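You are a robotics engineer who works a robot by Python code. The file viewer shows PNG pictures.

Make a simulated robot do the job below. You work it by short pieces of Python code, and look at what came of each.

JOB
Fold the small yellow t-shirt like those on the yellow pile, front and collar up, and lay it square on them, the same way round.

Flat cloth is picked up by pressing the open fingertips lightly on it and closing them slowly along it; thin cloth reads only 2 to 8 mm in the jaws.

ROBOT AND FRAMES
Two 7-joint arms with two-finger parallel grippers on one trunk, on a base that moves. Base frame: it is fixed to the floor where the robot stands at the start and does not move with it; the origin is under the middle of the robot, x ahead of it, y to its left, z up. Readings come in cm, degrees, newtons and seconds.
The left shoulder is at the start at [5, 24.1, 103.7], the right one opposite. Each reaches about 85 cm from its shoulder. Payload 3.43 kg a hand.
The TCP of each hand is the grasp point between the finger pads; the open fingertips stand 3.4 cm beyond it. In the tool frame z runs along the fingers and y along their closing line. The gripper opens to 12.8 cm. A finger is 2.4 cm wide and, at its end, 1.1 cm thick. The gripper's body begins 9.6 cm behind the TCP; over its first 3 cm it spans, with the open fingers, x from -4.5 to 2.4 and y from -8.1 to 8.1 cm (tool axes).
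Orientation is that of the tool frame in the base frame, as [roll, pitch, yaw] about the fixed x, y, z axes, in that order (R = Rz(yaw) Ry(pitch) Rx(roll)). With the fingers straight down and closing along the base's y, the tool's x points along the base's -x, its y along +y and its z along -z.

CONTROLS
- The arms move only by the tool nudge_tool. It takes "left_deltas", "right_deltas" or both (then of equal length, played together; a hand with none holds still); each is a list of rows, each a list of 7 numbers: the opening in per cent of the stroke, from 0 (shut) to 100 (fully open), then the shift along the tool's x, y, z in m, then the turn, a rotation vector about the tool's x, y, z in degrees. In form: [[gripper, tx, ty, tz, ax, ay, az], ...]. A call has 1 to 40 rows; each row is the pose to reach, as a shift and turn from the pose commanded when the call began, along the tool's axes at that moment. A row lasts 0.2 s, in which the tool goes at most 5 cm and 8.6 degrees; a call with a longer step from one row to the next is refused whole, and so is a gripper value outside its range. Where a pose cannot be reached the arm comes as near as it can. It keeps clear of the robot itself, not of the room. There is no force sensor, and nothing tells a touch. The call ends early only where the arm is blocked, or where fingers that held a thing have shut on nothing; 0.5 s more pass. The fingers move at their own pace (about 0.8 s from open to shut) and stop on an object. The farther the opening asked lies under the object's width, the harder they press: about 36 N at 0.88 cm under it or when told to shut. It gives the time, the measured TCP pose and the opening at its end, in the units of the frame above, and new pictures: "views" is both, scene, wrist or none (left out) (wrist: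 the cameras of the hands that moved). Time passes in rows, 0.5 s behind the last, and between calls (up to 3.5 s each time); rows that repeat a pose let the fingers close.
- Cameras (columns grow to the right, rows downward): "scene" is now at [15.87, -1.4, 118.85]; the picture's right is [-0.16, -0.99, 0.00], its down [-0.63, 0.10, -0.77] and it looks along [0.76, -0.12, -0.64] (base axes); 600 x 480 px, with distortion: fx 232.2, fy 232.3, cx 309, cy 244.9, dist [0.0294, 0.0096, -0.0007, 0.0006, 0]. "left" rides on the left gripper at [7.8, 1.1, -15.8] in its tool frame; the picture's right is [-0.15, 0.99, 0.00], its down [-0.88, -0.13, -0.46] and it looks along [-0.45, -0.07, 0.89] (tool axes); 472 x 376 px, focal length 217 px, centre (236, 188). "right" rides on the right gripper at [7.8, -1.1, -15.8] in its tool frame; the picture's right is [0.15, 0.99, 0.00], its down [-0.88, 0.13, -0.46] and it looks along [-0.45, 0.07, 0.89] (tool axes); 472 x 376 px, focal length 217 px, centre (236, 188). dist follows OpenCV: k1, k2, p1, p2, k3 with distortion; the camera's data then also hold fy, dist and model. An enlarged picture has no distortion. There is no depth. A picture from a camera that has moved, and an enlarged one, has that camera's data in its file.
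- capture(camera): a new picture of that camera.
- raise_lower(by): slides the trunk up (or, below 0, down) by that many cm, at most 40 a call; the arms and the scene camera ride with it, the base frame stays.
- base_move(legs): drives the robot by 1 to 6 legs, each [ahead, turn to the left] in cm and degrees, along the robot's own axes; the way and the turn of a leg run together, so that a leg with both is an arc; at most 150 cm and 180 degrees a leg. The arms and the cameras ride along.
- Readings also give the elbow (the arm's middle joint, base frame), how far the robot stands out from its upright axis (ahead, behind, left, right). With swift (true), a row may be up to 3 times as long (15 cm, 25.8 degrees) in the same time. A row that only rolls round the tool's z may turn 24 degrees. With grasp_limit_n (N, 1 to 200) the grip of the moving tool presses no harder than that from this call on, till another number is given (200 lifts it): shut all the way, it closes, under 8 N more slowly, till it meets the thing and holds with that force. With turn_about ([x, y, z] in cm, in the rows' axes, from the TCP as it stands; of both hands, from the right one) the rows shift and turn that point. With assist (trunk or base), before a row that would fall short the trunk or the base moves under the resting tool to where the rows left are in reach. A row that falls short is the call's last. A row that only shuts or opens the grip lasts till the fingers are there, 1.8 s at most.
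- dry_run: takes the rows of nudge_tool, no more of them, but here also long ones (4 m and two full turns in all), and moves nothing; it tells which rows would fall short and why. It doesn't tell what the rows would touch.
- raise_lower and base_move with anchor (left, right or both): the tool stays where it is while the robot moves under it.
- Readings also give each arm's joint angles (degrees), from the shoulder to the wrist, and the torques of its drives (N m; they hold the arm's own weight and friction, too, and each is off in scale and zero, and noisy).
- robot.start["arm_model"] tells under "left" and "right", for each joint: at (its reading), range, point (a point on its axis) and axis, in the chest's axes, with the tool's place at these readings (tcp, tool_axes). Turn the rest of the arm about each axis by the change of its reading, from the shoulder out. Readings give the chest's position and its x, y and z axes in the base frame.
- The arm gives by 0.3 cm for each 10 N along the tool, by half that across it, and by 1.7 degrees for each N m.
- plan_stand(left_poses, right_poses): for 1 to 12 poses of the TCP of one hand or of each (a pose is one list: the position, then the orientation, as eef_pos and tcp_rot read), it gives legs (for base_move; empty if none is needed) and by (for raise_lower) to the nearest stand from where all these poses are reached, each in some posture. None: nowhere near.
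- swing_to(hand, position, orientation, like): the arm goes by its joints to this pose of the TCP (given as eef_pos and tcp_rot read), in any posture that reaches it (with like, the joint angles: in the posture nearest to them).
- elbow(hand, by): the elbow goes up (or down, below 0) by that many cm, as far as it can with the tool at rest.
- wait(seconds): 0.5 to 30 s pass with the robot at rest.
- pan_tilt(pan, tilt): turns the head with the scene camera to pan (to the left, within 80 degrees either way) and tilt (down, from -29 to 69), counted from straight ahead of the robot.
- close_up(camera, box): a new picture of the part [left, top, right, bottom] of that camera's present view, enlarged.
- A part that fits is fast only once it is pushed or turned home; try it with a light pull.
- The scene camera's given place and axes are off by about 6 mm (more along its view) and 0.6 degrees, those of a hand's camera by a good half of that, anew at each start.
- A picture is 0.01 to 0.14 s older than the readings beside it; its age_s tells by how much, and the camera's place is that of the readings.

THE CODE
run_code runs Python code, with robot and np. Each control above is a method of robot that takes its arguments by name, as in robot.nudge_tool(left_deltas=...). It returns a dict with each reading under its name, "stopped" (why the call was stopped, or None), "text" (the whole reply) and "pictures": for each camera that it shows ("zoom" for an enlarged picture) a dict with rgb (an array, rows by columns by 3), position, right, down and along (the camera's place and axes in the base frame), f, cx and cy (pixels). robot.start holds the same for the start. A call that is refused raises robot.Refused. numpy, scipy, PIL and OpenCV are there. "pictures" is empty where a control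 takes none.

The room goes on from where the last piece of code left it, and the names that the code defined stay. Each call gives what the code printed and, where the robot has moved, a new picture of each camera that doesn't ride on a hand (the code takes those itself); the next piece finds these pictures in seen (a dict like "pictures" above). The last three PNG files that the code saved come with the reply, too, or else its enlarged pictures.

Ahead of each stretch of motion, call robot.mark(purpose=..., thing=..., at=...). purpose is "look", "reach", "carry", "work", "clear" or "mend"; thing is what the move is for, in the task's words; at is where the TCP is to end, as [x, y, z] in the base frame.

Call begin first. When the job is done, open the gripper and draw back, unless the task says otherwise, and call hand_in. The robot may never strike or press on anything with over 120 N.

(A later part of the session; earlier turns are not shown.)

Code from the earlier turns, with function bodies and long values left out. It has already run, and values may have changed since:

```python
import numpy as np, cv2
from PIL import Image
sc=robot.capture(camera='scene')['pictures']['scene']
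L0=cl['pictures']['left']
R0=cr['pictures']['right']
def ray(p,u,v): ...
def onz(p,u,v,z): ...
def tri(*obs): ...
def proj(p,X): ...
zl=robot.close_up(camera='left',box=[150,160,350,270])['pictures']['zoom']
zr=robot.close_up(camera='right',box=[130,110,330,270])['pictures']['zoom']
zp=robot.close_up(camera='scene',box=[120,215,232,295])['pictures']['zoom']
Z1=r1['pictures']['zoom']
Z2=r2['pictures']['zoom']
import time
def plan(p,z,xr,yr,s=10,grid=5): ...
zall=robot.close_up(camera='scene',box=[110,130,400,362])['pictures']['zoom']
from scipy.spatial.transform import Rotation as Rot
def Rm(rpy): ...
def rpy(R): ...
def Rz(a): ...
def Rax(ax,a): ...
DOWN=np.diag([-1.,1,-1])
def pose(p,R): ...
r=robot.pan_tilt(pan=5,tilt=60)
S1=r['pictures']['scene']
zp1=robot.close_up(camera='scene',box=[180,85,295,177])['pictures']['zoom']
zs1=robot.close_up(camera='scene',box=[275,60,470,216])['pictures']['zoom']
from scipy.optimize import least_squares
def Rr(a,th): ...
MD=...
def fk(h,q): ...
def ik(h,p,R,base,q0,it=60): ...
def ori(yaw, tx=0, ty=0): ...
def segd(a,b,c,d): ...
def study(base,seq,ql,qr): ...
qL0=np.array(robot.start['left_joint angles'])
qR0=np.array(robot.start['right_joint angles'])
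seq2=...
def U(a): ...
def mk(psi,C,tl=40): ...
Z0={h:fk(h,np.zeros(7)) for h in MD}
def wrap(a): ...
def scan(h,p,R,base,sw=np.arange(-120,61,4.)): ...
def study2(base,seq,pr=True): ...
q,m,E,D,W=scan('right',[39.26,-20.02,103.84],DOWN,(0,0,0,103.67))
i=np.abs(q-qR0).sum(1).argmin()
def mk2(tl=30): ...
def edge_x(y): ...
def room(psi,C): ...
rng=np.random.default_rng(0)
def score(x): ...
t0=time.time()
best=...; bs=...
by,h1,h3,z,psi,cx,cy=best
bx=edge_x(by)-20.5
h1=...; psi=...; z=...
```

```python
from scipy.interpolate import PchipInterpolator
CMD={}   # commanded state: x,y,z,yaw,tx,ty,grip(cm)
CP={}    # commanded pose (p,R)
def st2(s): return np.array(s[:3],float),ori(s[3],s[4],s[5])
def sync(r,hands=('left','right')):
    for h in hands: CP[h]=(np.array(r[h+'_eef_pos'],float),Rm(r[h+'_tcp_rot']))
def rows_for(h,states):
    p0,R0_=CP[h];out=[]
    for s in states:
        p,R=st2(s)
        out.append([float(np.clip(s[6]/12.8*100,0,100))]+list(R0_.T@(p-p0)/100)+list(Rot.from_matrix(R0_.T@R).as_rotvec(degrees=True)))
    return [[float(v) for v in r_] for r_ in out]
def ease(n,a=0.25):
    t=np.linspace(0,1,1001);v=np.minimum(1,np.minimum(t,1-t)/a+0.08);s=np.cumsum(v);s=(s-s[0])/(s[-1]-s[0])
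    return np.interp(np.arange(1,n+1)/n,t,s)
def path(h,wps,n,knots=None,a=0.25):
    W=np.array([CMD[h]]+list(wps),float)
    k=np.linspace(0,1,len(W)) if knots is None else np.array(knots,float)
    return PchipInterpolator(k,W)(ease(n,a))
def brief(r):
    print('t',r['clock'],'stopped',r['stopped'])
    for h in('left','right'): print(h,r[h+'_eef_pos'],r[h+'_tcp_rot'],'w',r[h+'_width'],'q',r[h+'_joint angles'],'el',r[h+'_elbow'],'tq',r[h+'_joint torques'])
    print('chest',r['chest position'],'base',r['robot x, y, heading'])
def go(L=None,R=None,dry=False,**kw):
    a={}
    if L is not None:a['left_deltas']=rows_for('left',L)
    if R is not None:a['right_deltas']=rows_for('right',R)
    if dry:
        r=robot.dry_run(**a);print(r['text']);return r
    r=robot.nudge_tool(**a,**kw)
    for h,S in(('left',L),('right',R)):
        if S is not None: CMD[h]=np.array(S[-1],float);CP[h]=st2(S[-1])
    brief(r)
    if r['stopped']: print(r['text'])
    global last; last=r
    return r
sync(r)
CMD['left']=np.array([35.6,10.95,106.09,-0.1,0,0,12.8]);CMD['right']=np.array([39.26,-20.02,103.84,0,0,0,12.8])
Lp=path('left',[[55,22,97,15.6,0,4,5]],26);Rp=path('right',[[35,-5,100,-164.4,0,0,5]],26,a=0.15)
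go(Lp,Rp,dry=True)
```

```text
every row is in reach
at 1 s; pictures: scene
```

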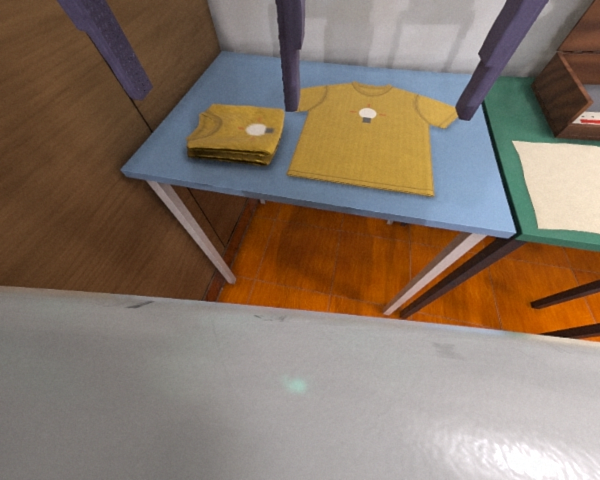

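```python
robot.mark(purpose='reach',thing='the small yellow t-shirt',at=[55,22,97])
r=go(Lp,Rp,views='both')
P1=r['pictures']
Image.fromarray(np.hstack([P1['left']['rgb'],P1['right']['rgb']])).save('a.png')
print(r['stands out'])
```

```text
t 6.9 stopped None
left [54.95, 22.0, 97.04] [-179.8, 4.0, -164.2] w 5.21 q [123.0, 30.8, -113.8, 73.5, 115.1, -90.6, 53.1] el [28.6, 38.4, 118.0] tq [15.49, -0.84, 5.6, -2.68, -0.09, 0.11, 0.0]
right [35.02, -5.0, 99.98] [179.8, -0.1, 15.4] w 5.07 q [150.2, 15.8, -120.7, 103.9, -34.6, 75.6, 48.4] el [21.0, -30.9, 129.5] tq [8.83, 2.94, 3.19, -5.15, 0.12, 0.02, -0.03]
chest [-0.0, 0.0, 103.7] base [0.27, 0.52, -0.1]
[59.0, 28.0, 46.0, 37.0]
at 7 s; pictures: scene, a.png
```

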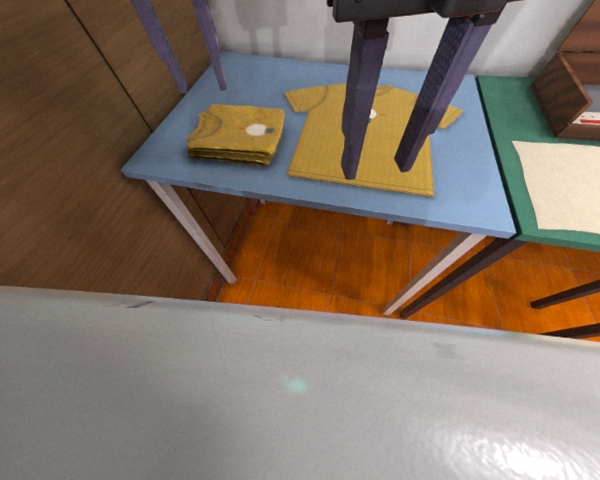

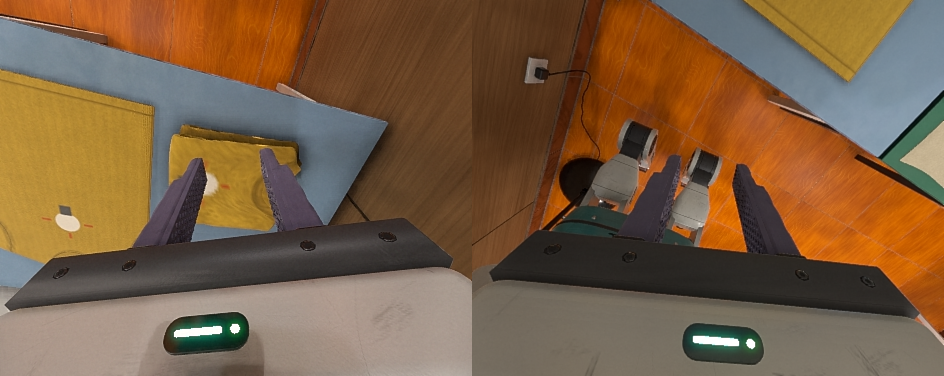

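```python
zl1=robot.close_up(camera='left',box=[140,105,320,249])['pictures']['zoom']
zl2=robot.close_up(camera='left',box=[0,60,240,290])['pictures']['zoom']
zr1=robot.close_up(camera='right',box=[60,105,270,272])['pictures']['zoom']
zr2=robot.close_up(camera='right',box=[290,0,472,145])['pictures']['zoom']
zs2=robot.close_up(camera='scene',box=[275,60,470,216])['pictures']['zoom']
def up(im,k=2): return cv2.resize(im,None,fx=k,fy=k,interpolation=cv2.INTER_CUBIC)
Image.fromarray(up(zl1['rgb'])).save('a.png');Image.fromarray(up(zl2['rgb'])).save('b.png');Image.fromarray(up(np.hstack([zr1['rgb'],zr2['rgb'][:zr1['rgb'].shape[0]]]),1.5)).save('c.png')
print(zr1['rgb'].shape,zr2['rgb'].shape)
```

```text
(376, 472, 3) (376, 472, 3)
at 7 s; pictures: a.png, b.png, c.png
```

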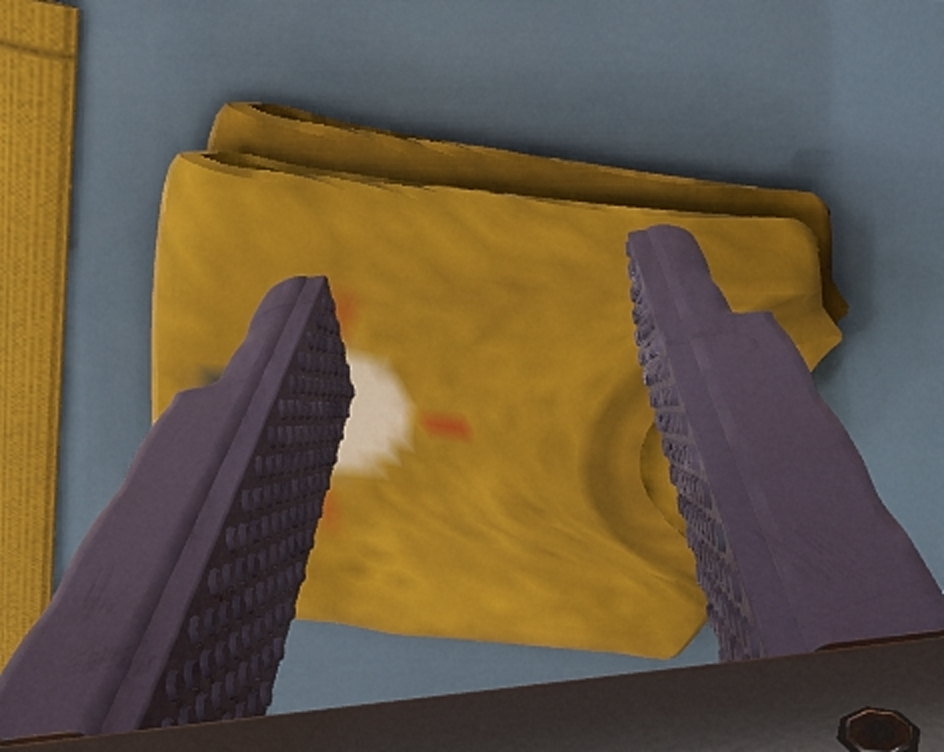

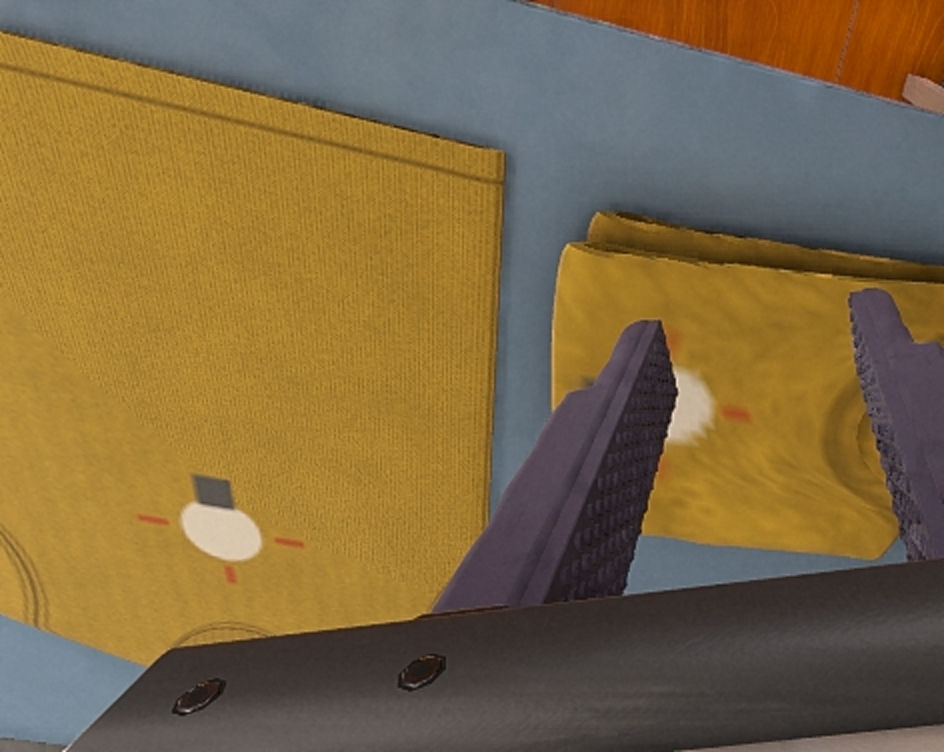

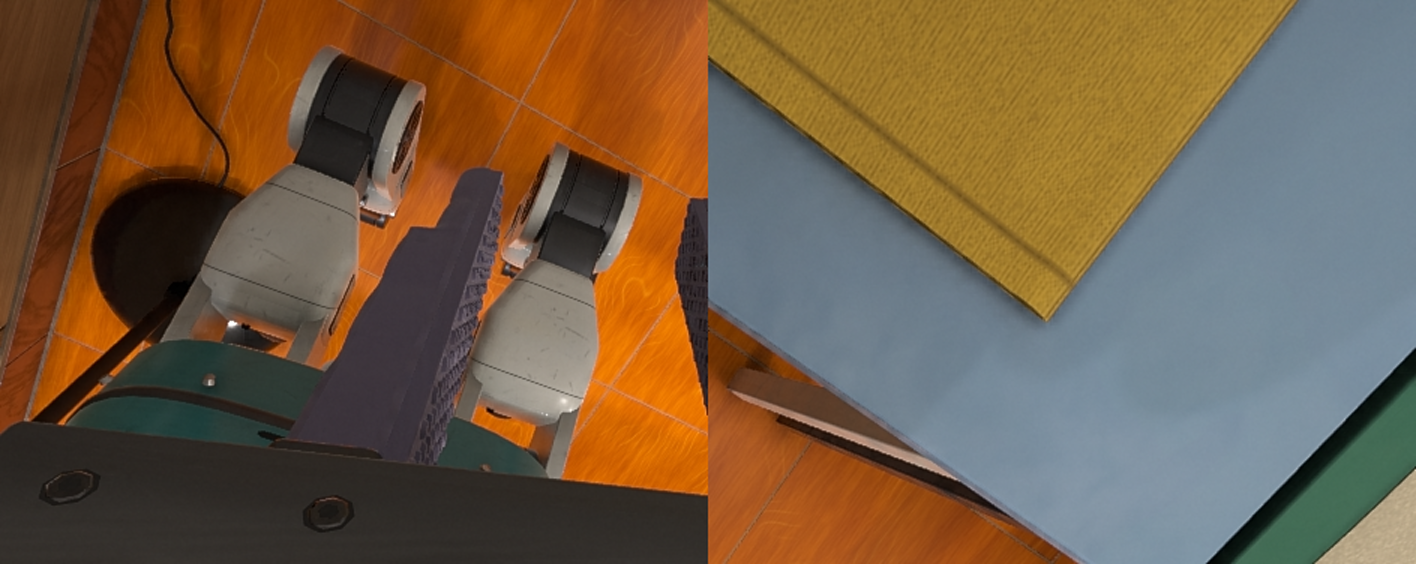

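```python
print('hemL',tri((zl,213,152),(zl2,252.5,75)),tri((zl2,252.5,75),(Z2,73,404)))
print('hemR',tri((zr,193,156),(zr2,226,214)),tri((zr2,226,214),(Z2,552,389)))
print('bulb',tri((zl2,110.7,265),(Z2,304,176)),tri((zl2,110.7,265),(zs1,286.5,160)))
print('pile mark',tri((zl1,223.5,213),(zp,352,196)),tri((zl1,223.5,213),(zp1,320,222)))
print('pile far left',tri((zl1,338,329),(zp1,172,101)),' collar near',tri((zl1,420,168),(zp1,29,280)))
print('table FL',tri((P1['left'],388,122),(S1,121,171)),tri((P1['left'],388,122),(sc,33,318)))
for z in(65,70,75,80): print('pelvis',z,[onz(zr1,u/1.5,v/1.5,z).round(1) for u,v in((185,340),(105,385),(70,420),(300,365),(500,435),(545,470))])
```

```text
hemL (array([54.15,  9.22, 76.64]), [0.04, 0.04]) (array([53.88,  9.6 , 77.71]), [0.08, 0.08])
hemR (array([ 51.21, -23.56,  76.55]), [0.22, 0.22]) (array([ 51.  , -23.4 ,  76.58]), [0.01, 0.01])
bulb (array([79.41, -9.63, 77.58]), [0.1, 0.1]) (array([79.62, -9.85, 77.48]), [0.21, 0.21])
pile mark (array([64.36, 21.58, 81.49]), [0.1, 0.1]) (array([64.62, 21.44, 81.3 ]), [0.1, 0.1])
pile far left (array([72.84, 30.6 , 81.78]), [0.03, 0.03])  collar near (array([59.9 , 33.29, 81.04]), [0.19, 0.19])
table FL (array([51.53, 46.27, 77.66]), [0.36, 0.36]) (array([51.46, 46.52, 77.57]), [0.54, 0.54])
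pelvis 65 [array([ 0.2, 15.5, 65. ]), array([-7. , 20.9, 65. ]), array([-12. ,  23.1,  65. ]), array([ 1.6,  6.4, 65. ]), array([  1.5, -11.3,  65. ]), array([ -0.6, -16.4,  65. ])]
pelvis 70 [array([ 4.4, 13.8, 70. ]), array([-2.1, 18.6, 70. ]), array([-6.6, 20.7, 70. ]), array([ 5.6,  5.6, 70. ]), array([  5.5, -10.4,  70. ]), array([  3.6, -15. ,  70. ])]
pelvis 75 [array([ 8.5, 12.1, 75. ]), array([ 2.7, 16.4, 75. ]), array([-1.3, 18.2, 75. ]), array([ 9.6,  4.8, 75. ]), array([ 9.5, -9.5, 75. ]), array([  7.8, -13.6,  75. ])]
pelvis 80 [array([12.6, 10.4, 80. ]), array([ 7.6, 14.2, 80. ]), array([ 4. , 15.8, 80. ]), array([13.6,  4. , 80. ]), array([13.5, -8.5, 80. ]), array([ 12. , -12.1,  80. ])]
at 7 s; pictures: none, as the robot has not moved
```

```python
def tag(p,cam): p['cam']=cam;return p
for p in(sc,Z1,Z2,zp,zall,S1,zp1,zs1,zs2,P1['scene']):tag(p,'scene')
for p in(L0,zl,P1['left'],zl1,zl2):tag(p,'left')
for p in(R0,zr,P1['right'],zr1,zr2):tag(p,'right')
CAL={c:np.zeros(6) for c in('scene','left','right')}
def cal(p,C=None):
    c=(C or CAL)[p['cam']];F=np.stack([p['right'],p['down'],p['along']],1);F2=F@Rot.from_rotvec(c[3:],degrees=True).as_matrix()
    q=dict(p);q['position']=np.array(p['position'])+F@c[:3];q['right'],q['down'],q['along']=F2.T;return q
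OBS={'hemL':[(zl,213,152),(zl2,252.5,75),(zl1,39.5,4),(Z2,73,404),(zs1,35,349)],
'hemR':[(zr,193,156),(zr2,226,214),(Z2,552,389),(zs1,493,415)],
'bulb':[(zl2,110.7,265),(Z2,304,176),(zs1,286.5,160)],
'base':[(zl2,106.5,246),(Z2,305,195),(zs1,284,180.5)],
'mL':[(zl2,144.5,271.5),(Z2,261,177),(zs1,241.5,155)],
'mR':[(zl2,76.5,260),(Z2,346.5,175.5),(zs1,332,166)],
'mT':[(zl2,115.3,287.3),(Z2,303,156),(zs1,290,137)],
'pm':[(zl1,223.5,213),(zp,352,196),(zp1,320,222)],
'pcn':[(zl1,420,168),(zp1,29,280),(zp,21,302)],
'tFL':[(P1['left'],388,122),(S1,121,171),(sc,33,318)]}
def bundle(OBS,same=(),sig=1.2):
    names=list(OBS);X0=np.array([tri(*OBS[n])[0] for n in names]);cams=list(CAL)
    pri=np.r_[[.4,.4,.7,.4,.4,.4],[.22,.22,.35,.22,.22,.22],[.22,.22,.35,.22,.22,.22]]
    def res(x):
        C={c:x[6*i:6*i+6] for i,c in enumerate(cams)};X=x[18:].reshape(-1,3);r=[x[:18]/pri]
        for n,P in zip(names,X):
            for p,u,v in OBS[n]: r.append((proj(cal(p,C),P)[0]-[u,v])/(sig*max(1,p['f']/500)))
        for g,dz in same:
            z=np.array([X[names.index(n),2] for n in g])-dz;r.append((z-z.mean())/0.1)
        return np.concatenate(r)
    s=least_squares(res,np.r_[np.zeros(18),X0.ravel()],loss='soft_l1');cov=np.linalg.inv(s.jac.T@s.jac)
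    for i,c in enumerate(cams):CAL[c]=s.x[6*i:6*i+6];print(c,CAL[c].round(2))
    out={n:P for n,P in zip(names,s.x[18:].reshape(-1,3))};sd=np.sqrt(np.diag(cov))[18:].reshape(-1,3)
    for n,d in zip(names,sd):print(n,out[n].round(2),d.round(2))
    print('cost',s.cost);return out
SAME=[(['hemL','hemR','bulb','base','mL','mR','mT','tFL'],np.array([.25,.25,.6,.6,.6,.6,.6,0]))]
X=bundle(OBS,SAME)
zt=X['bulb'][2]
Image.fromarray(plan(cal(zs2),zt-0.2,(45,105),(-40,20),s=14)).save('a.png')
Image.fromarray(plan(cal(zp1),X['pm'][2],(50,80),(5,40),s=24)).save('b.png')
Image.fromarray(plan(cal(zl1),X['pm'][2],(50,80),(5,40),s=24)).save('c.png')
```

```text
scene [ 0.11  0.29  0.85  0.21  0.12 -0.36]
left [ 0.06  0.14 -0.05 -0.1   0.07  0.05]
right [ 0.11 -0.07 -0.04  0.07  0.09  0.03]
hemL [54.41  9.34 76.73] [0.25 0.15 0.42]
hemR [ 51.18 -23.47  76.69] [0.18 0.18 0.42]
bulb [80.08 -9.97 77.05] [0.42 0.21 0.42]
base [76.94 -9.65 77.05] [0.39 0.2  0.42]
mL [80.59 -5.92 77.04] [0.42 0.2  0.43]
mR [ 79.69 -14.01  77.04] [0.42 0.22 0.42]
mT [ 83.93 -10.4   77.03] [0.45 0.22 0.43]
pm [65.5  21.66 80.11] [0.35 0.19 0.46]
pcn [60.8  33.9  79.67] [0.33 0.28 0.5 ]
tFL [52.   47.   76.44] [0.28 0.35 0.43]
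cost 4.09207261502787
at 7 s; pictures: a.png, b.png, c.png
```

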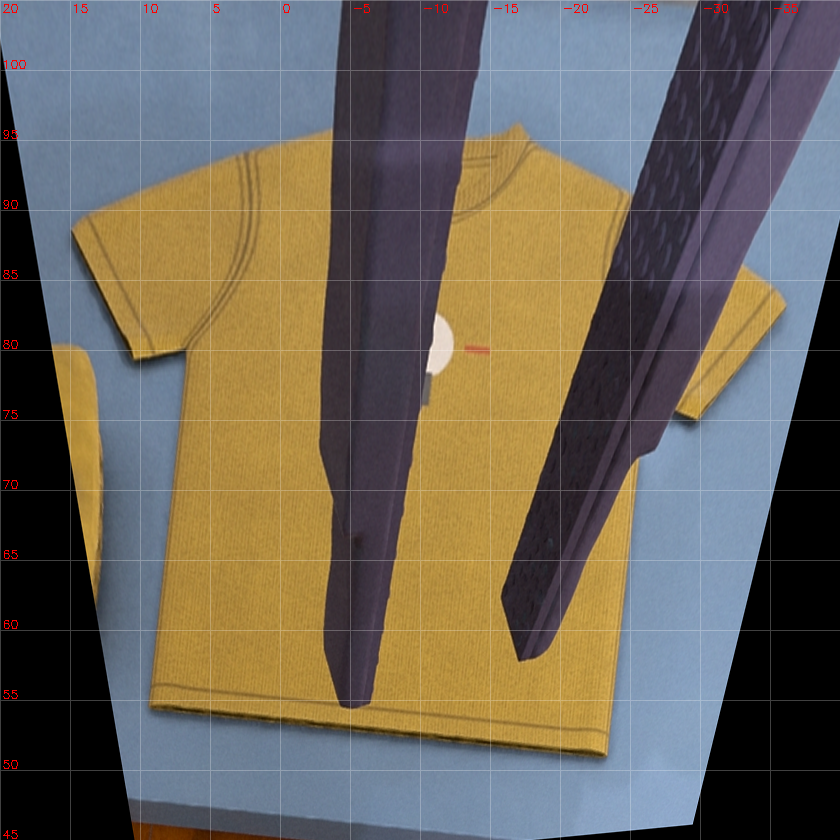

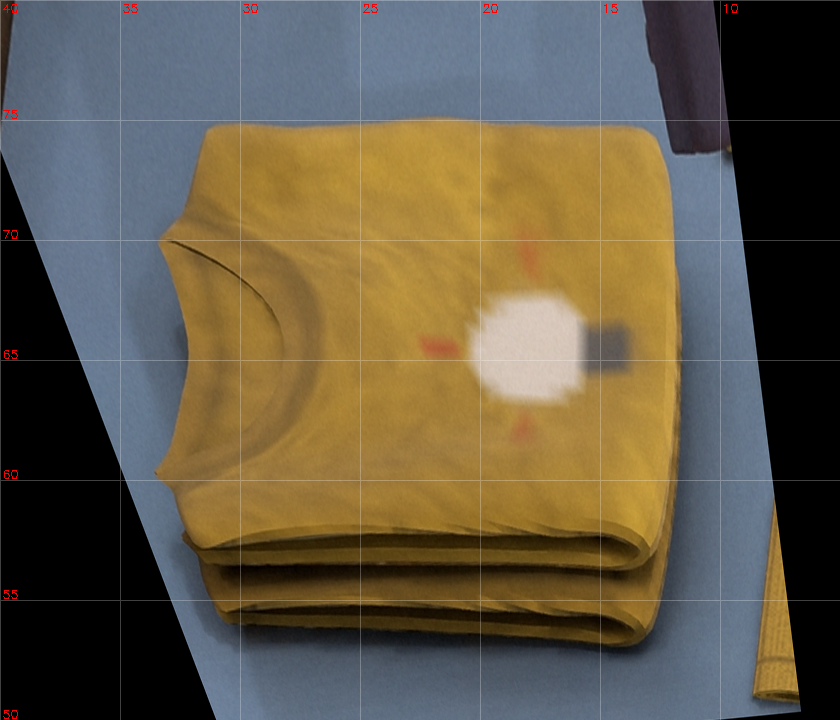

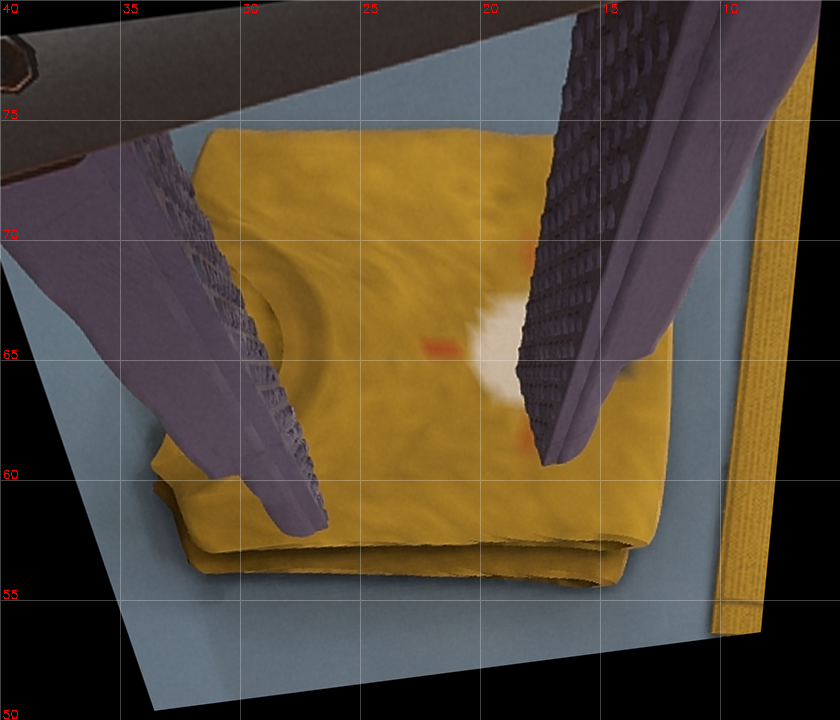

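```python
ZT=76.45
Zv=np.array([0,0,1.])
def mk(psi,C,tl=35):
    C=np.array([C[0],C[1],0.]);e=U(psi);d=U(psi-90);A=C-8.75*d
    def P(n,a,z,t): return (n,A+18.3*e+a*d+z*Zv,ori(psi,-t),A-19.3*e+a*d+z*Zv,ori(psi+180,t))
    return [('lift',[93.3,-2.1,91],ori(-6,0,0),[55.9,1.8,91],ori(174)),P('top',-1,115,20),P('heel',20,96,20),P('end',-2,80,tl),
       ('grip',C-7*d+80*Zv,ori(psi-90,0,4),C+7*d+80*Zv,ori(psi+90,0,4)),('up',C-7*d+106*Zv,ori(psi-90,25,4),C+7*d+106*Zv,ori(psi+90,-25,4))]
def mk2(tl=30):
    return [('over',[59,35,104],ori(0,tl,4),[73,35,104],ori(180,-tl,4)),('end',[59,12,83.5],ori(0,tl,4),[73,12,83.5],ori(180,-tl,4))]
def edge_x(y): return 46.8+0.112*y
def room(psi,C):
    C=np.array([C[0],C[1],0]);e=U(psi);d=U(psi-90)
    pts=[C+a*e+b*d for a in(-21.5,22) for b in(-8.75,8.75)]
    line=np.array([C-8.75*d+t*e for t in np.linspace(-21.5,21,20)])
    dd=np.hypot(np.maximum(np.maximum(line[:,0]-75,56-line[:,0]),0),np.maximum(11.8-line[:,1],0)).min()
    return np.round([min(p[0]-edge_x(p[1]) for p in pts),min(p[1]+37.3+0.13*(p[0]-42.5) for p in pts),dd],1)
for by in (0,2):
 for h1 in (-14,-18,-22):
    print('grasp',by,h1,round(study2((27.3,by,h1,103.7),[('g',[93.3,-2.1,80],ori(-6),[55.9,1.8,80],ori(174))],False)))
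    for psi,C in ((45,(74,-15)),(50,(75,-15)),(55,(76,-15))):
        base=(27.3,by,h1,115);out=[round(study2(base,[s],False)) for s in mk(psi,C,35)]
        print('  ',psi,out,room(psi,C))
 print([[round(study2((27.3,by,h3,115),[s],False)) for s in mk2()] for h3 in (15,20,25,30,35)])
```

```text
grasp 0 -14 -2
   45 [-2, 20, 9, 8, 20, 21] [8.5 3.8 9.5]
   50 [-2, 20, 11, 6, 13, 20] [10.6  3.5  8.5]
   55 [-2, 21, 14, 6, 8, 18] [12.8  3.4  7.5]
grasp 0 -18 5
   45 [5, 21, 16, 10, 13, 24] [8.5 3.8 9.5]
   50 [5, 22, 18, 9, 7, 23] [10.6  3.5  8.5]
   55 [5, 24, 21, 9, 1, 21] [12.8  3.4  7.5]
grasp 0 -22 12
   45 [12, 23, 23, 12, 6, 27] [8.5 3.8 9.5]
   50 [12, 25, 25, 11, 0, 25] [10.6  3.5  8.5]
   55 [12, 26, 27, 11, -99, 17] [12.8  3.4  7.5]
[[6, 17], [14, 14], [22, 10], [26, 7], [29, 3]]
grasp 2 -14 -99
   45 [-99, 19, 5, 6, 20, 18] [8.5 3.8 9.5]
   50 [-99, 19, 8, 5, 14, 16] [10.6  3.5  8.5]
   55 [-99, 20, 10, 5, 8, 14] [12.8  3.4  7.5]
grasp 2 -18 2
   45 [2, 21, 12, 8, 13, 21] [8.5 3.8 9.5]
   50 [2, 22, 15, 7, 7, 20] [10.6  3.5  8.5]
   55 [2, 23, 17, 8, 1, 18] [12.8  3.4  7.5]
grasp 2 -22 9
   45 [9, 23, 19, 11, 7, 24] [8.5 3.8 9.5]
   50 [9, 24, 21, 10, 1, 23] [10.6  3.5  8.5]
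   55 [9, 24, 24, 10, -99, 16] [12.8  3.4  7.5]
[[12, 15], [20, 11], [26, 7], [28, 4], [29, 0]]
at 7 s; pictures: none, as the robot has not moved
```

```python
a=robot.close_up(camera='right',box=[40,0,190,220])['pictures']['zoom'];tag(a,'right')
b=robot.close_up(camera='left',box=[260,0,440,240])['pictures']['zoom'];tag(b,'left')
def drawlines(p,segs,k=2):
    im=up(np.ascontiguousarray(p['rgb']),k)
    for A_,B_,col in segs:
        pts=proj(cal(p),np.linspace(A_,B_,30))*k
        cv2.polylines(im,[pts.astype(np.int32)],False,col,1)
    return im
def wl(y0,z,x0=-30,x1=110): return (np.array([x0,y0-0.11*(x0-52),z]),np.array([x1,y0-0.11*(x1-52),z]))
segs=[(*wl(y,0),c) for y,c in((45,(0,255,0)),(48,(0,0,255)),(51,(255,255,255)))]
Image.fromarray(drawlines(a,segs)).save('a.png');Image.fromarray(drawlines(b,segs)).save('b.png')
print(tri((cal(L0),348,33),(cal(R0),910-472,79)),tri((cal(L0),348,33),(cal(P1['right']),536-472,71)))
```

```text
(array([20.69, 52.83, 30.12]), [0.26, 0.26]) (array([20.48, 52.39, 31.01]), [0.03, 0.03])
at 7 s; pictures: a.png, b.png
```

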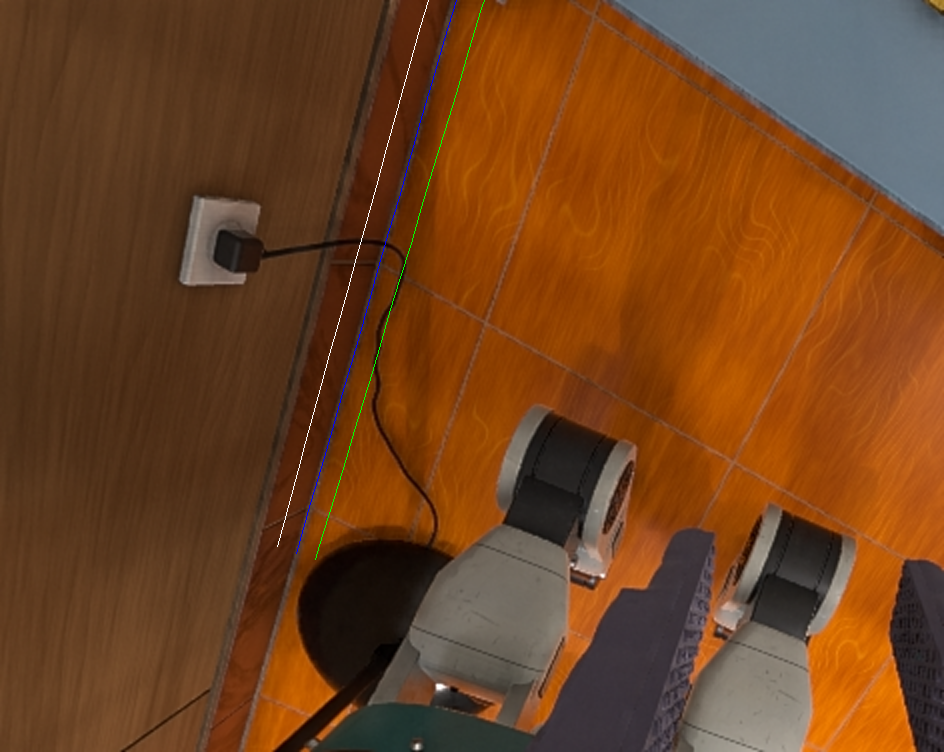

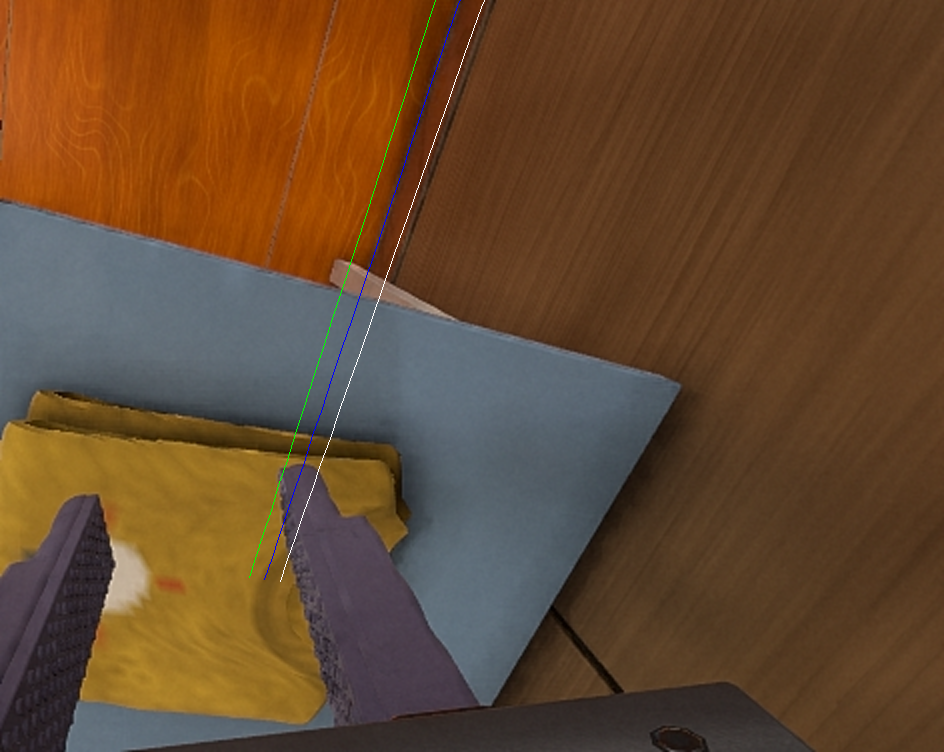

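```python
robot.mark(purpose='reach',thing='the small yellow t-shirt',at=[86.4,0.8,97])
r=robot.base_move(legs=[[15,0],[12.3,-19]]);brief(r);print(r['chest axes'],r['stands out'])
def caps():
    out={}
    for c in('scene','left','right'): out[c]=tag(robot.capture(camera=c)['pictures'][c],c)
    return out
P2=caps()
Image.fromarray(np.hstack([P2['left']['rgb'],P2['right']['rgb']])).save('a.png')
```

```text
t 9.5 stopped None
left [86.34, 1.03, 96.99] [-179.8, 4.0, 176.9] w 5.21 q [122.9, 30.8, -113.7, 73.4, 115.0, -90.6, 53.2] el [66.7, 25.1, 118.0] tq [15.02, -1.69, 5.7, -2.84, -0.03, 0.03, -0.01]
right [58.71, -18.0, 99.98] [179.9, -0.1, -3.4] w 5.07 q [150.2, 15.7, -120.6, 103.9, -34.6, 75.6, 48.3] el [37.0, -37.9, 129.5] tq [8.12, 2.06, 3.44, -5.35, 0.13, -0.03, 0.02]
chest [27.21, -1.95, 103.7] base [27.41, -1.76, -19.1]
[[0.946, -0.3241, -0.0003], [0.3241, 0.946, 0.0001], [0.0002, -0.0002, 1.0]] [59.0, 28.0, 46.0, 37.0]
at 10 s; pictures: scene, a.png
```

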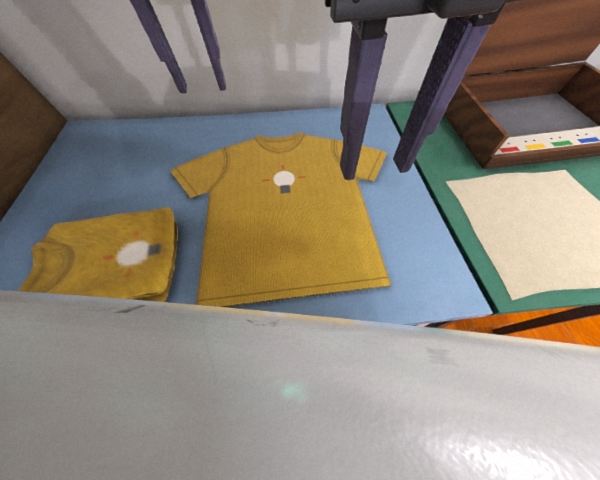

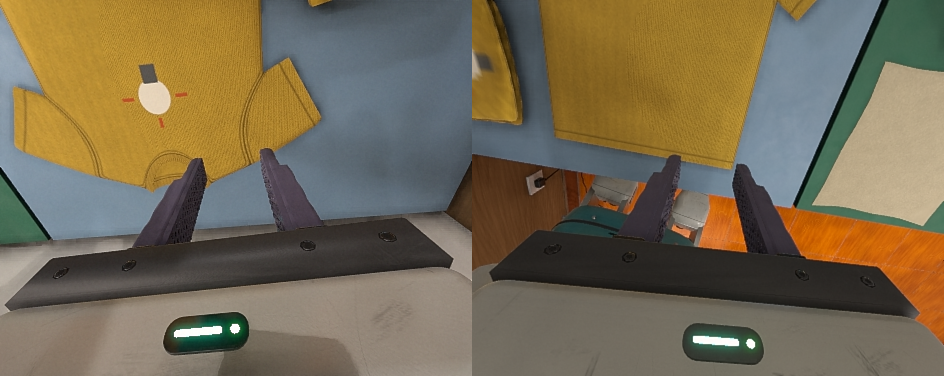

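```python
def zoom(c,box): return tag(robot.close_up(camera=c,box=box)['pictures']['zoom'],c)
zl3=zoom('left',[100,40,330,223]);zr3=zoom('right',[60,40,290,223]);zs3=zoom('scene',[160,120,400,312])
Image.fromarray(up(zl3['rgb'])).save('a.png');Image.fromarray(up(zr3['rgb'])).save('b.png');Image.fromarray(up(zs3['rgb'])).save('c.png')
for p,n in((zl3,'l'),(zr3,'r'),(zs3,'s')):
    print(n,{k:(proj(cal(p),X[k])[0]*2).round().tolist() for k in('hemL','hemR','bulb','base','mL','mR','mT')})
```

```text
l {'hemL': [636.0, -1332.0], 'hemR': [-869.0, -1042.0], 'bulb': [223.0, 224.0], 'base': [197.0, 127.0], 'mL': [334.0, 215.0], 'mR': [116.0, 237.0], 'mT': [252.0, 331.0]}
r {'hemL': [86.0, 406.0], 'hemR': [815.0, 534.0], 'bulb': [518.0, -340.0], 'base': [510.0, -213.0], 'mL': [388.0, -379.0], 'mR': [645.0, -308.0], 'mT': [531.0, -515.0]}
s {'hemL': [178.0, 958.0], 'hemR': [1155.0, 826.0], 'bulb': [617.0, 296.0], 'base': [623.0, 348.0], 'mL': [526.0, 303.0], 'mR': [707.0, 287.0], 'mT': [611.0, 237.0]}
at 10 s; pictures: a.png, b.png, c.png
```

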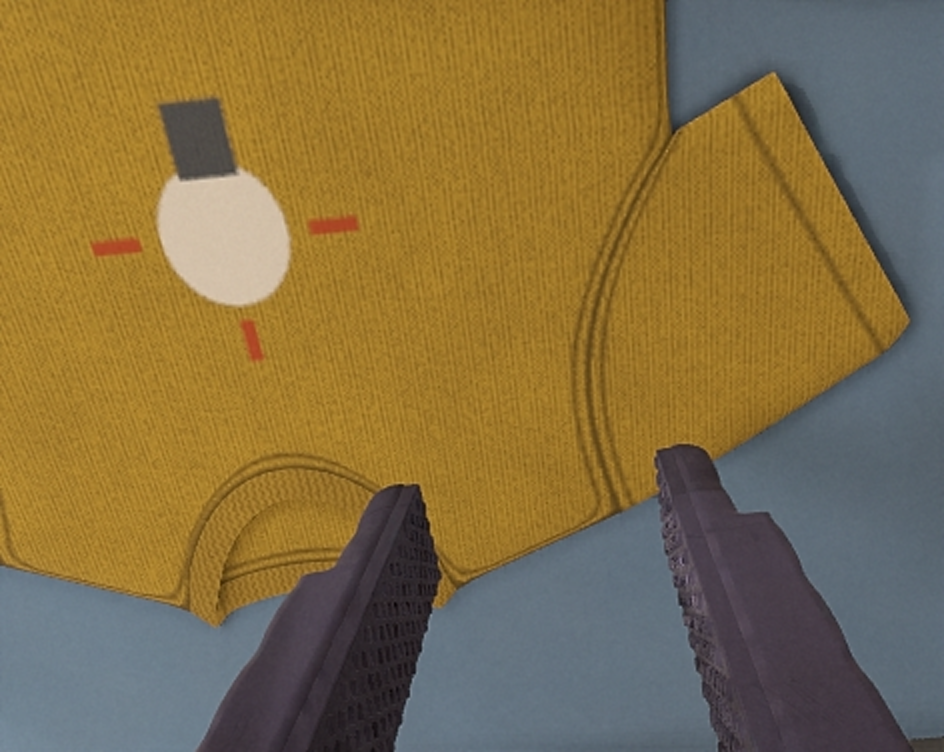

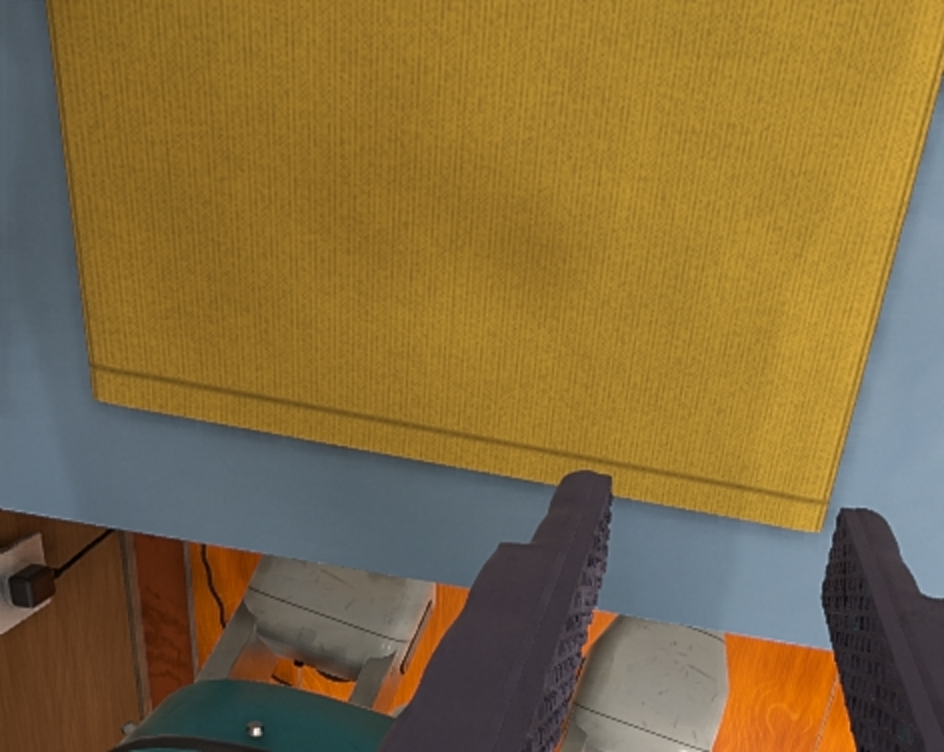

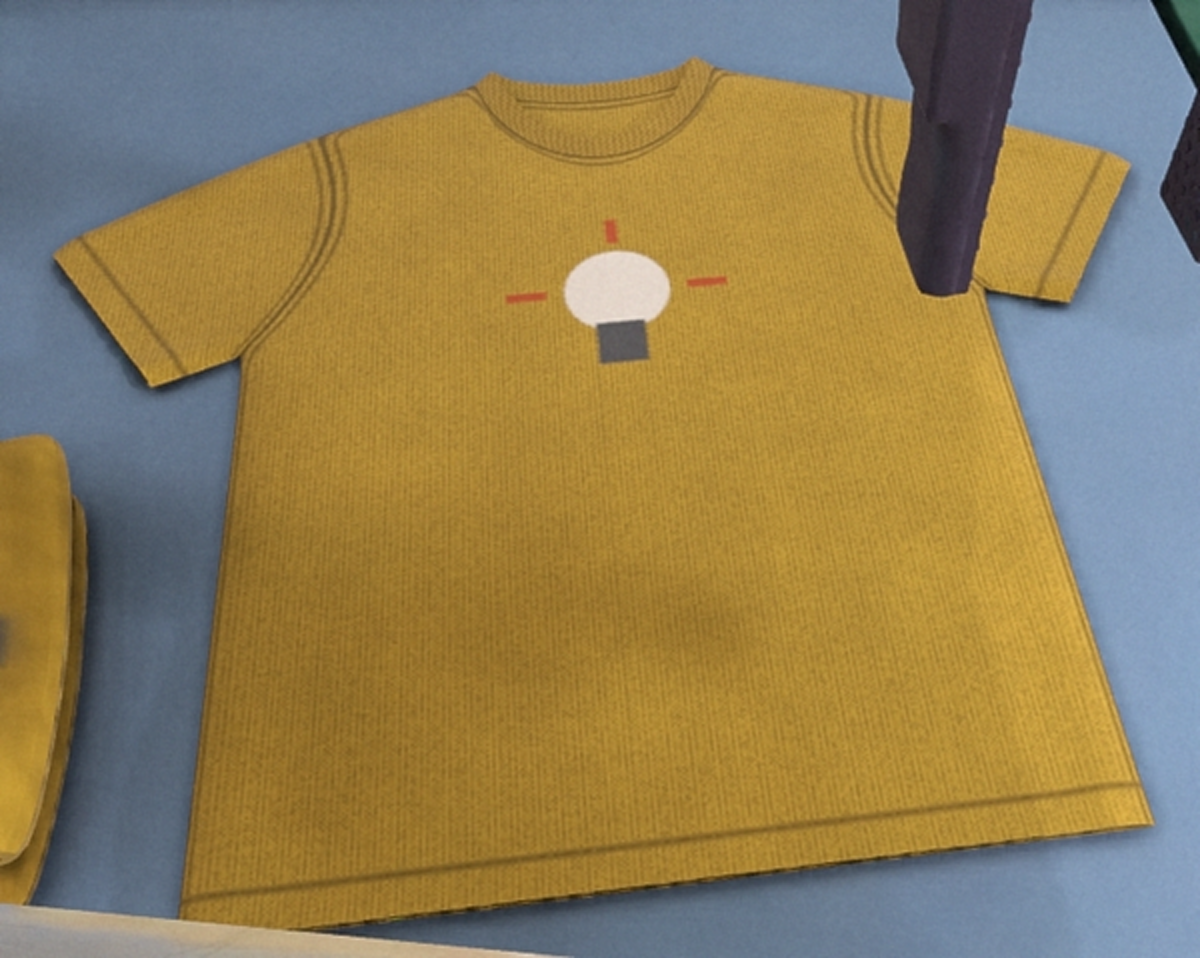

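```python
def add(n,p,u,v): OBS.setdefault(n,[]).append((p,u/2,v/2))
for n,u,v in(('bulb',223,233),('base',199,139),('mL',334,225),('mR',116,247),('mT',252,340),('slv1',910,321),('slv2',775,72),('colR',219,627),('pitL',672,133),('shL',619,511)):add(n,zl3,u,v)
for n,u,v in(('hemL',96,401),('hemR',820,532)):add(n,zr3,u,v)
for n,u,v in(('bulb',617,290),('base',623,341),('mL',526,298),('mR',707,282),('mT',611,231),('hemR',1154,825),('slv1',53,258),('slv2',152,387),('colR',698,57),('pitL',241,357),('shL',323,137)):add(n,zs3,u,v)
OBS['slv1'].append((Z2,45,152));OBS['slv2'].append((Z2,84,200))
X=bundle(OBS,SAME)
zc=X['bulb'][2]
Image.fromarray(plan(cal(zl3),zc-0.2,(70,102),(-22,18),s=22)).save('a.png')
Image.fromarray(plan(cal(zs3),zc-0.2,(45,102),(-40,20),s=14)).save('b.png')
```

```text
scene [ 0.25  0.45  0.96  0.37  0.12 -0.31]
left [ 0.08  0.26  0.06 -0.16  0.03  0.02]
right [ 0.05 -0.06 -0.2   0.09  0.02  0.14]
hemL [54.68  9.25 76.47] [0.12 0.12 0.25]
hemR [ 51.26 -23.63  76.47] [0.08 0.07 0.25]
bulb [ 80.57 -10.22  76.81] [0.14 0.13 0.26]
base [77.48 -9.89 76.77] [0.13 0.12 0.26]
mL [81.12 -6.13 76.77] [0.14 0.13 0.26]
mR [ 80.22 -14.31  76.77] [0.14 0.13 0.26]
mT [ 84.48 -10.65  76.78] [0.15 0.13 0.26]
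pm [65.87 21.66 79.84] [0.24 0.17 0.33]
pcn [61.11 33.97 79.4 ] [0.23 0.23 0.35]
tFL [52.25 47.11 76.19] [0.21 0.29 0.27]
slv1 [88.98 14.84 76.6 ] [0.21 0.2  0.34]
slv2 [79.5  10.21 76.82] [0.15 0.16 0.29]
colR [ 97.1  -17.51  76.32] [0.3  0.23 0.41]
pitL [80.64  6.53 76.6 ] [0.15 0.16 0.32]
shL [94.8   2.25 76.57] [0.27 0.16 0.39]
cost 7.484128048480329
at 10 s; pictures: a.png, b.png
```

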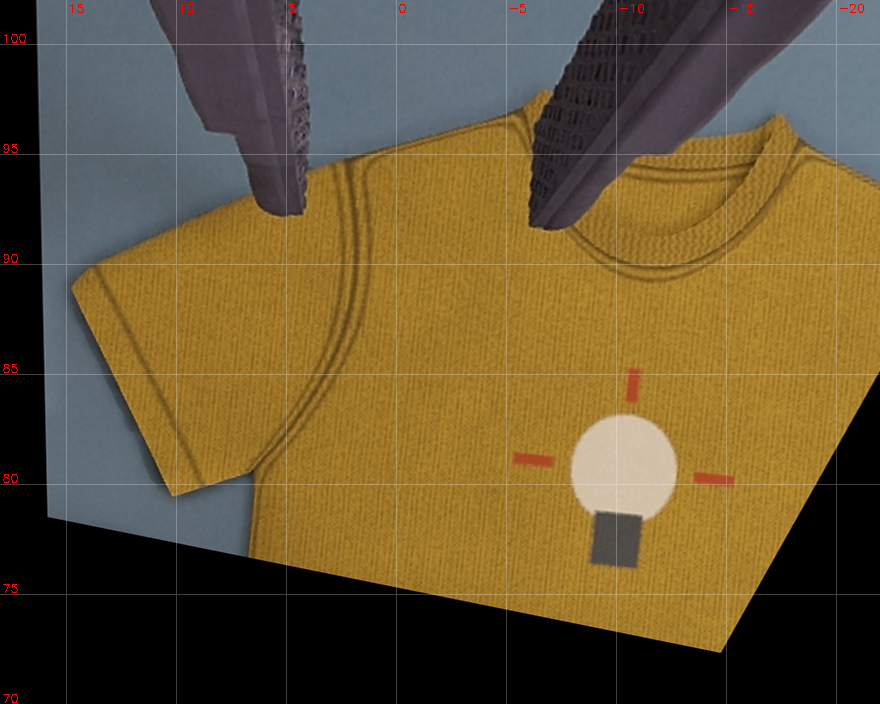

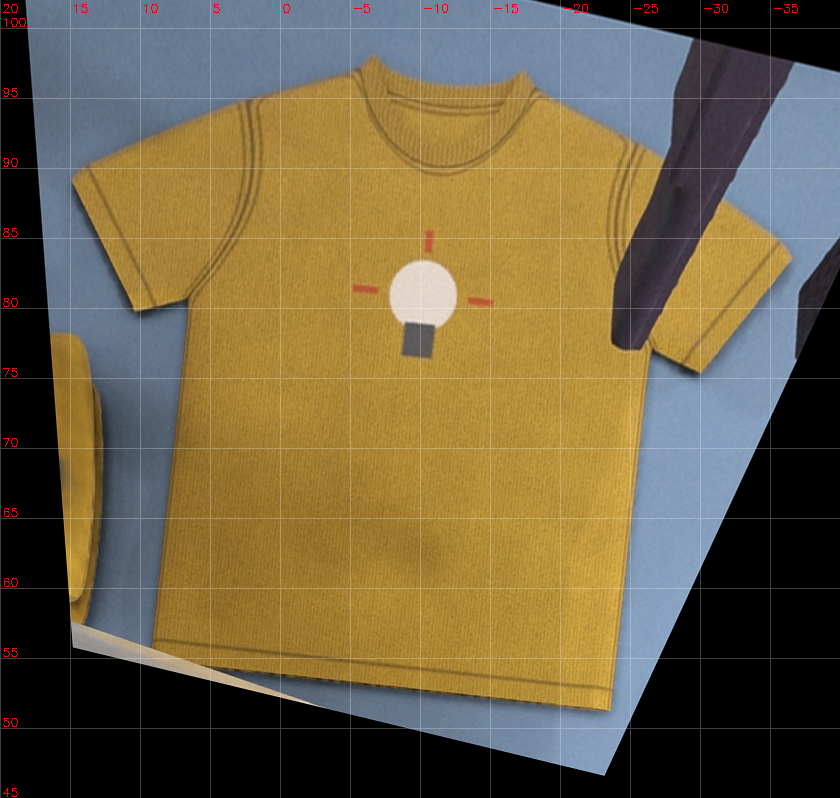

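```python
def resync(r,g=None):
    sync(r)
    for h in('left','right'):
        p,R=CP[h];old=CMD[h]
        f=lambda x: Rot.from_matrix(ori(*x).T@R).as_rotvec()
        y0=rpy(R)[2]-180;y0=old[3]+wrap(y0-old[3])
        x=least_squares(f,[y0,old[4],old[5]]).x
        CMD[h]=np.r_[p,x,old[6]];print(h,CMD[h].round(2))
resync(r)
e0=U(-6.2);s0=U(83.8);H0=np.array([52.97,-7.19,0])
GL=H0+40.3*e0+9.1*s0;GR=H0+2.2*e0+9.1*s0;print(GL,GR)
Lp=path('left',[[GL[0],GL[1],81.3,-6.2,0,0,5]],12);Rp=path('right',[[57,-4,88,-185,0,0,5],[GR[0],GR[1],81.3,-186.2,0,0,5]],12,knots=[0,0.65,1])
go(Lp,Rp,dry=True)
Lq=path('left',[[GL[0],GL[1],79.2,-6.2,0,0,5]],12);Rq=path('right',[[57,-4,88,-185,0,0,5],[GR[0],GR[1],79.2,-186.2,0,0,5]],12,knots=[0,0.65,1])
go(Lq,Rq,dry=True)
```

```text
left [86.34  1.03 96.99 -3.1  -0.2   4.    5.  ]
right [ 5.871e+01 -1.800e+01  9.998e+01 -1.834e+02  1.000e-01 -1.000e-01
  5.000e+00]
[94.01707799 -2.49560026  0.        ] [56.13992626  1.61917519  0.        ]
every row is in reach
every row is in reach
at 10 s; pictures: scene
```

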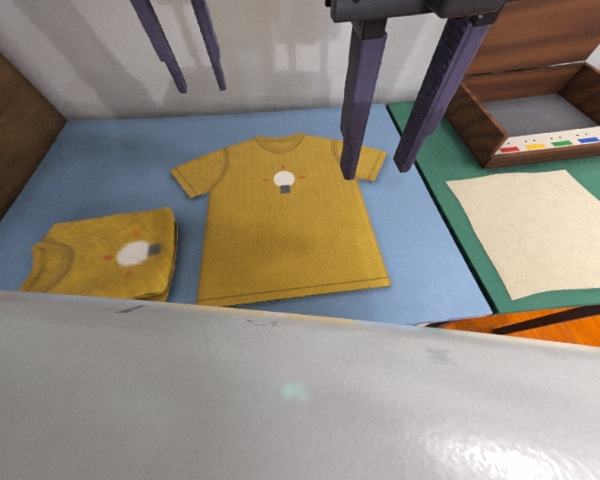

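```python
robot.mark(purpose='look',thing='the hem of the yellow t-shirt',at=[86.3,1.0,97])
robot.pan_tilt(pan=10,tilt=49)
robot.mark(purpose='reach',thing='the small yellow t-shirt',at=[float(GL[0]),float(GL[1]),79.6])
r=go(Lp,Rp)
P3=caps()
Image.fromarray(up(np.hstack([P3['left']['rgb'],P3['right']['rgb']]),1.5)).save('a.png')
```

```text
t 14.4 stopped None
left [93.99, -2.53, 81.31] [179.8, 0.1, 173.8] w 5.21 q [99.7, 15.8, -114.8, 42.0, 112.6, -82.6, 35.4] el [70.4, 15.8, 108.0] tq [18.95, 0.39, 3.73, -2.13, -0.08, 0.09, 0.06]
right [56.19, 1.56, 81.24] [179.7, 0.1, -5.9] w 5.07 q [106.0, -12.5, -98.6, 99.0, -75.9, 76.2, 95.6] el [54.1, -27.5, 111.6] tq [9.45, 3.64, 5.85, -1.53, 0.04, -0.1, -0.01]
chest [27.23, -1.95, 103.7] base [27.45, -1.77, -19.1]
at 14 s; pictures: scene, a.png
```

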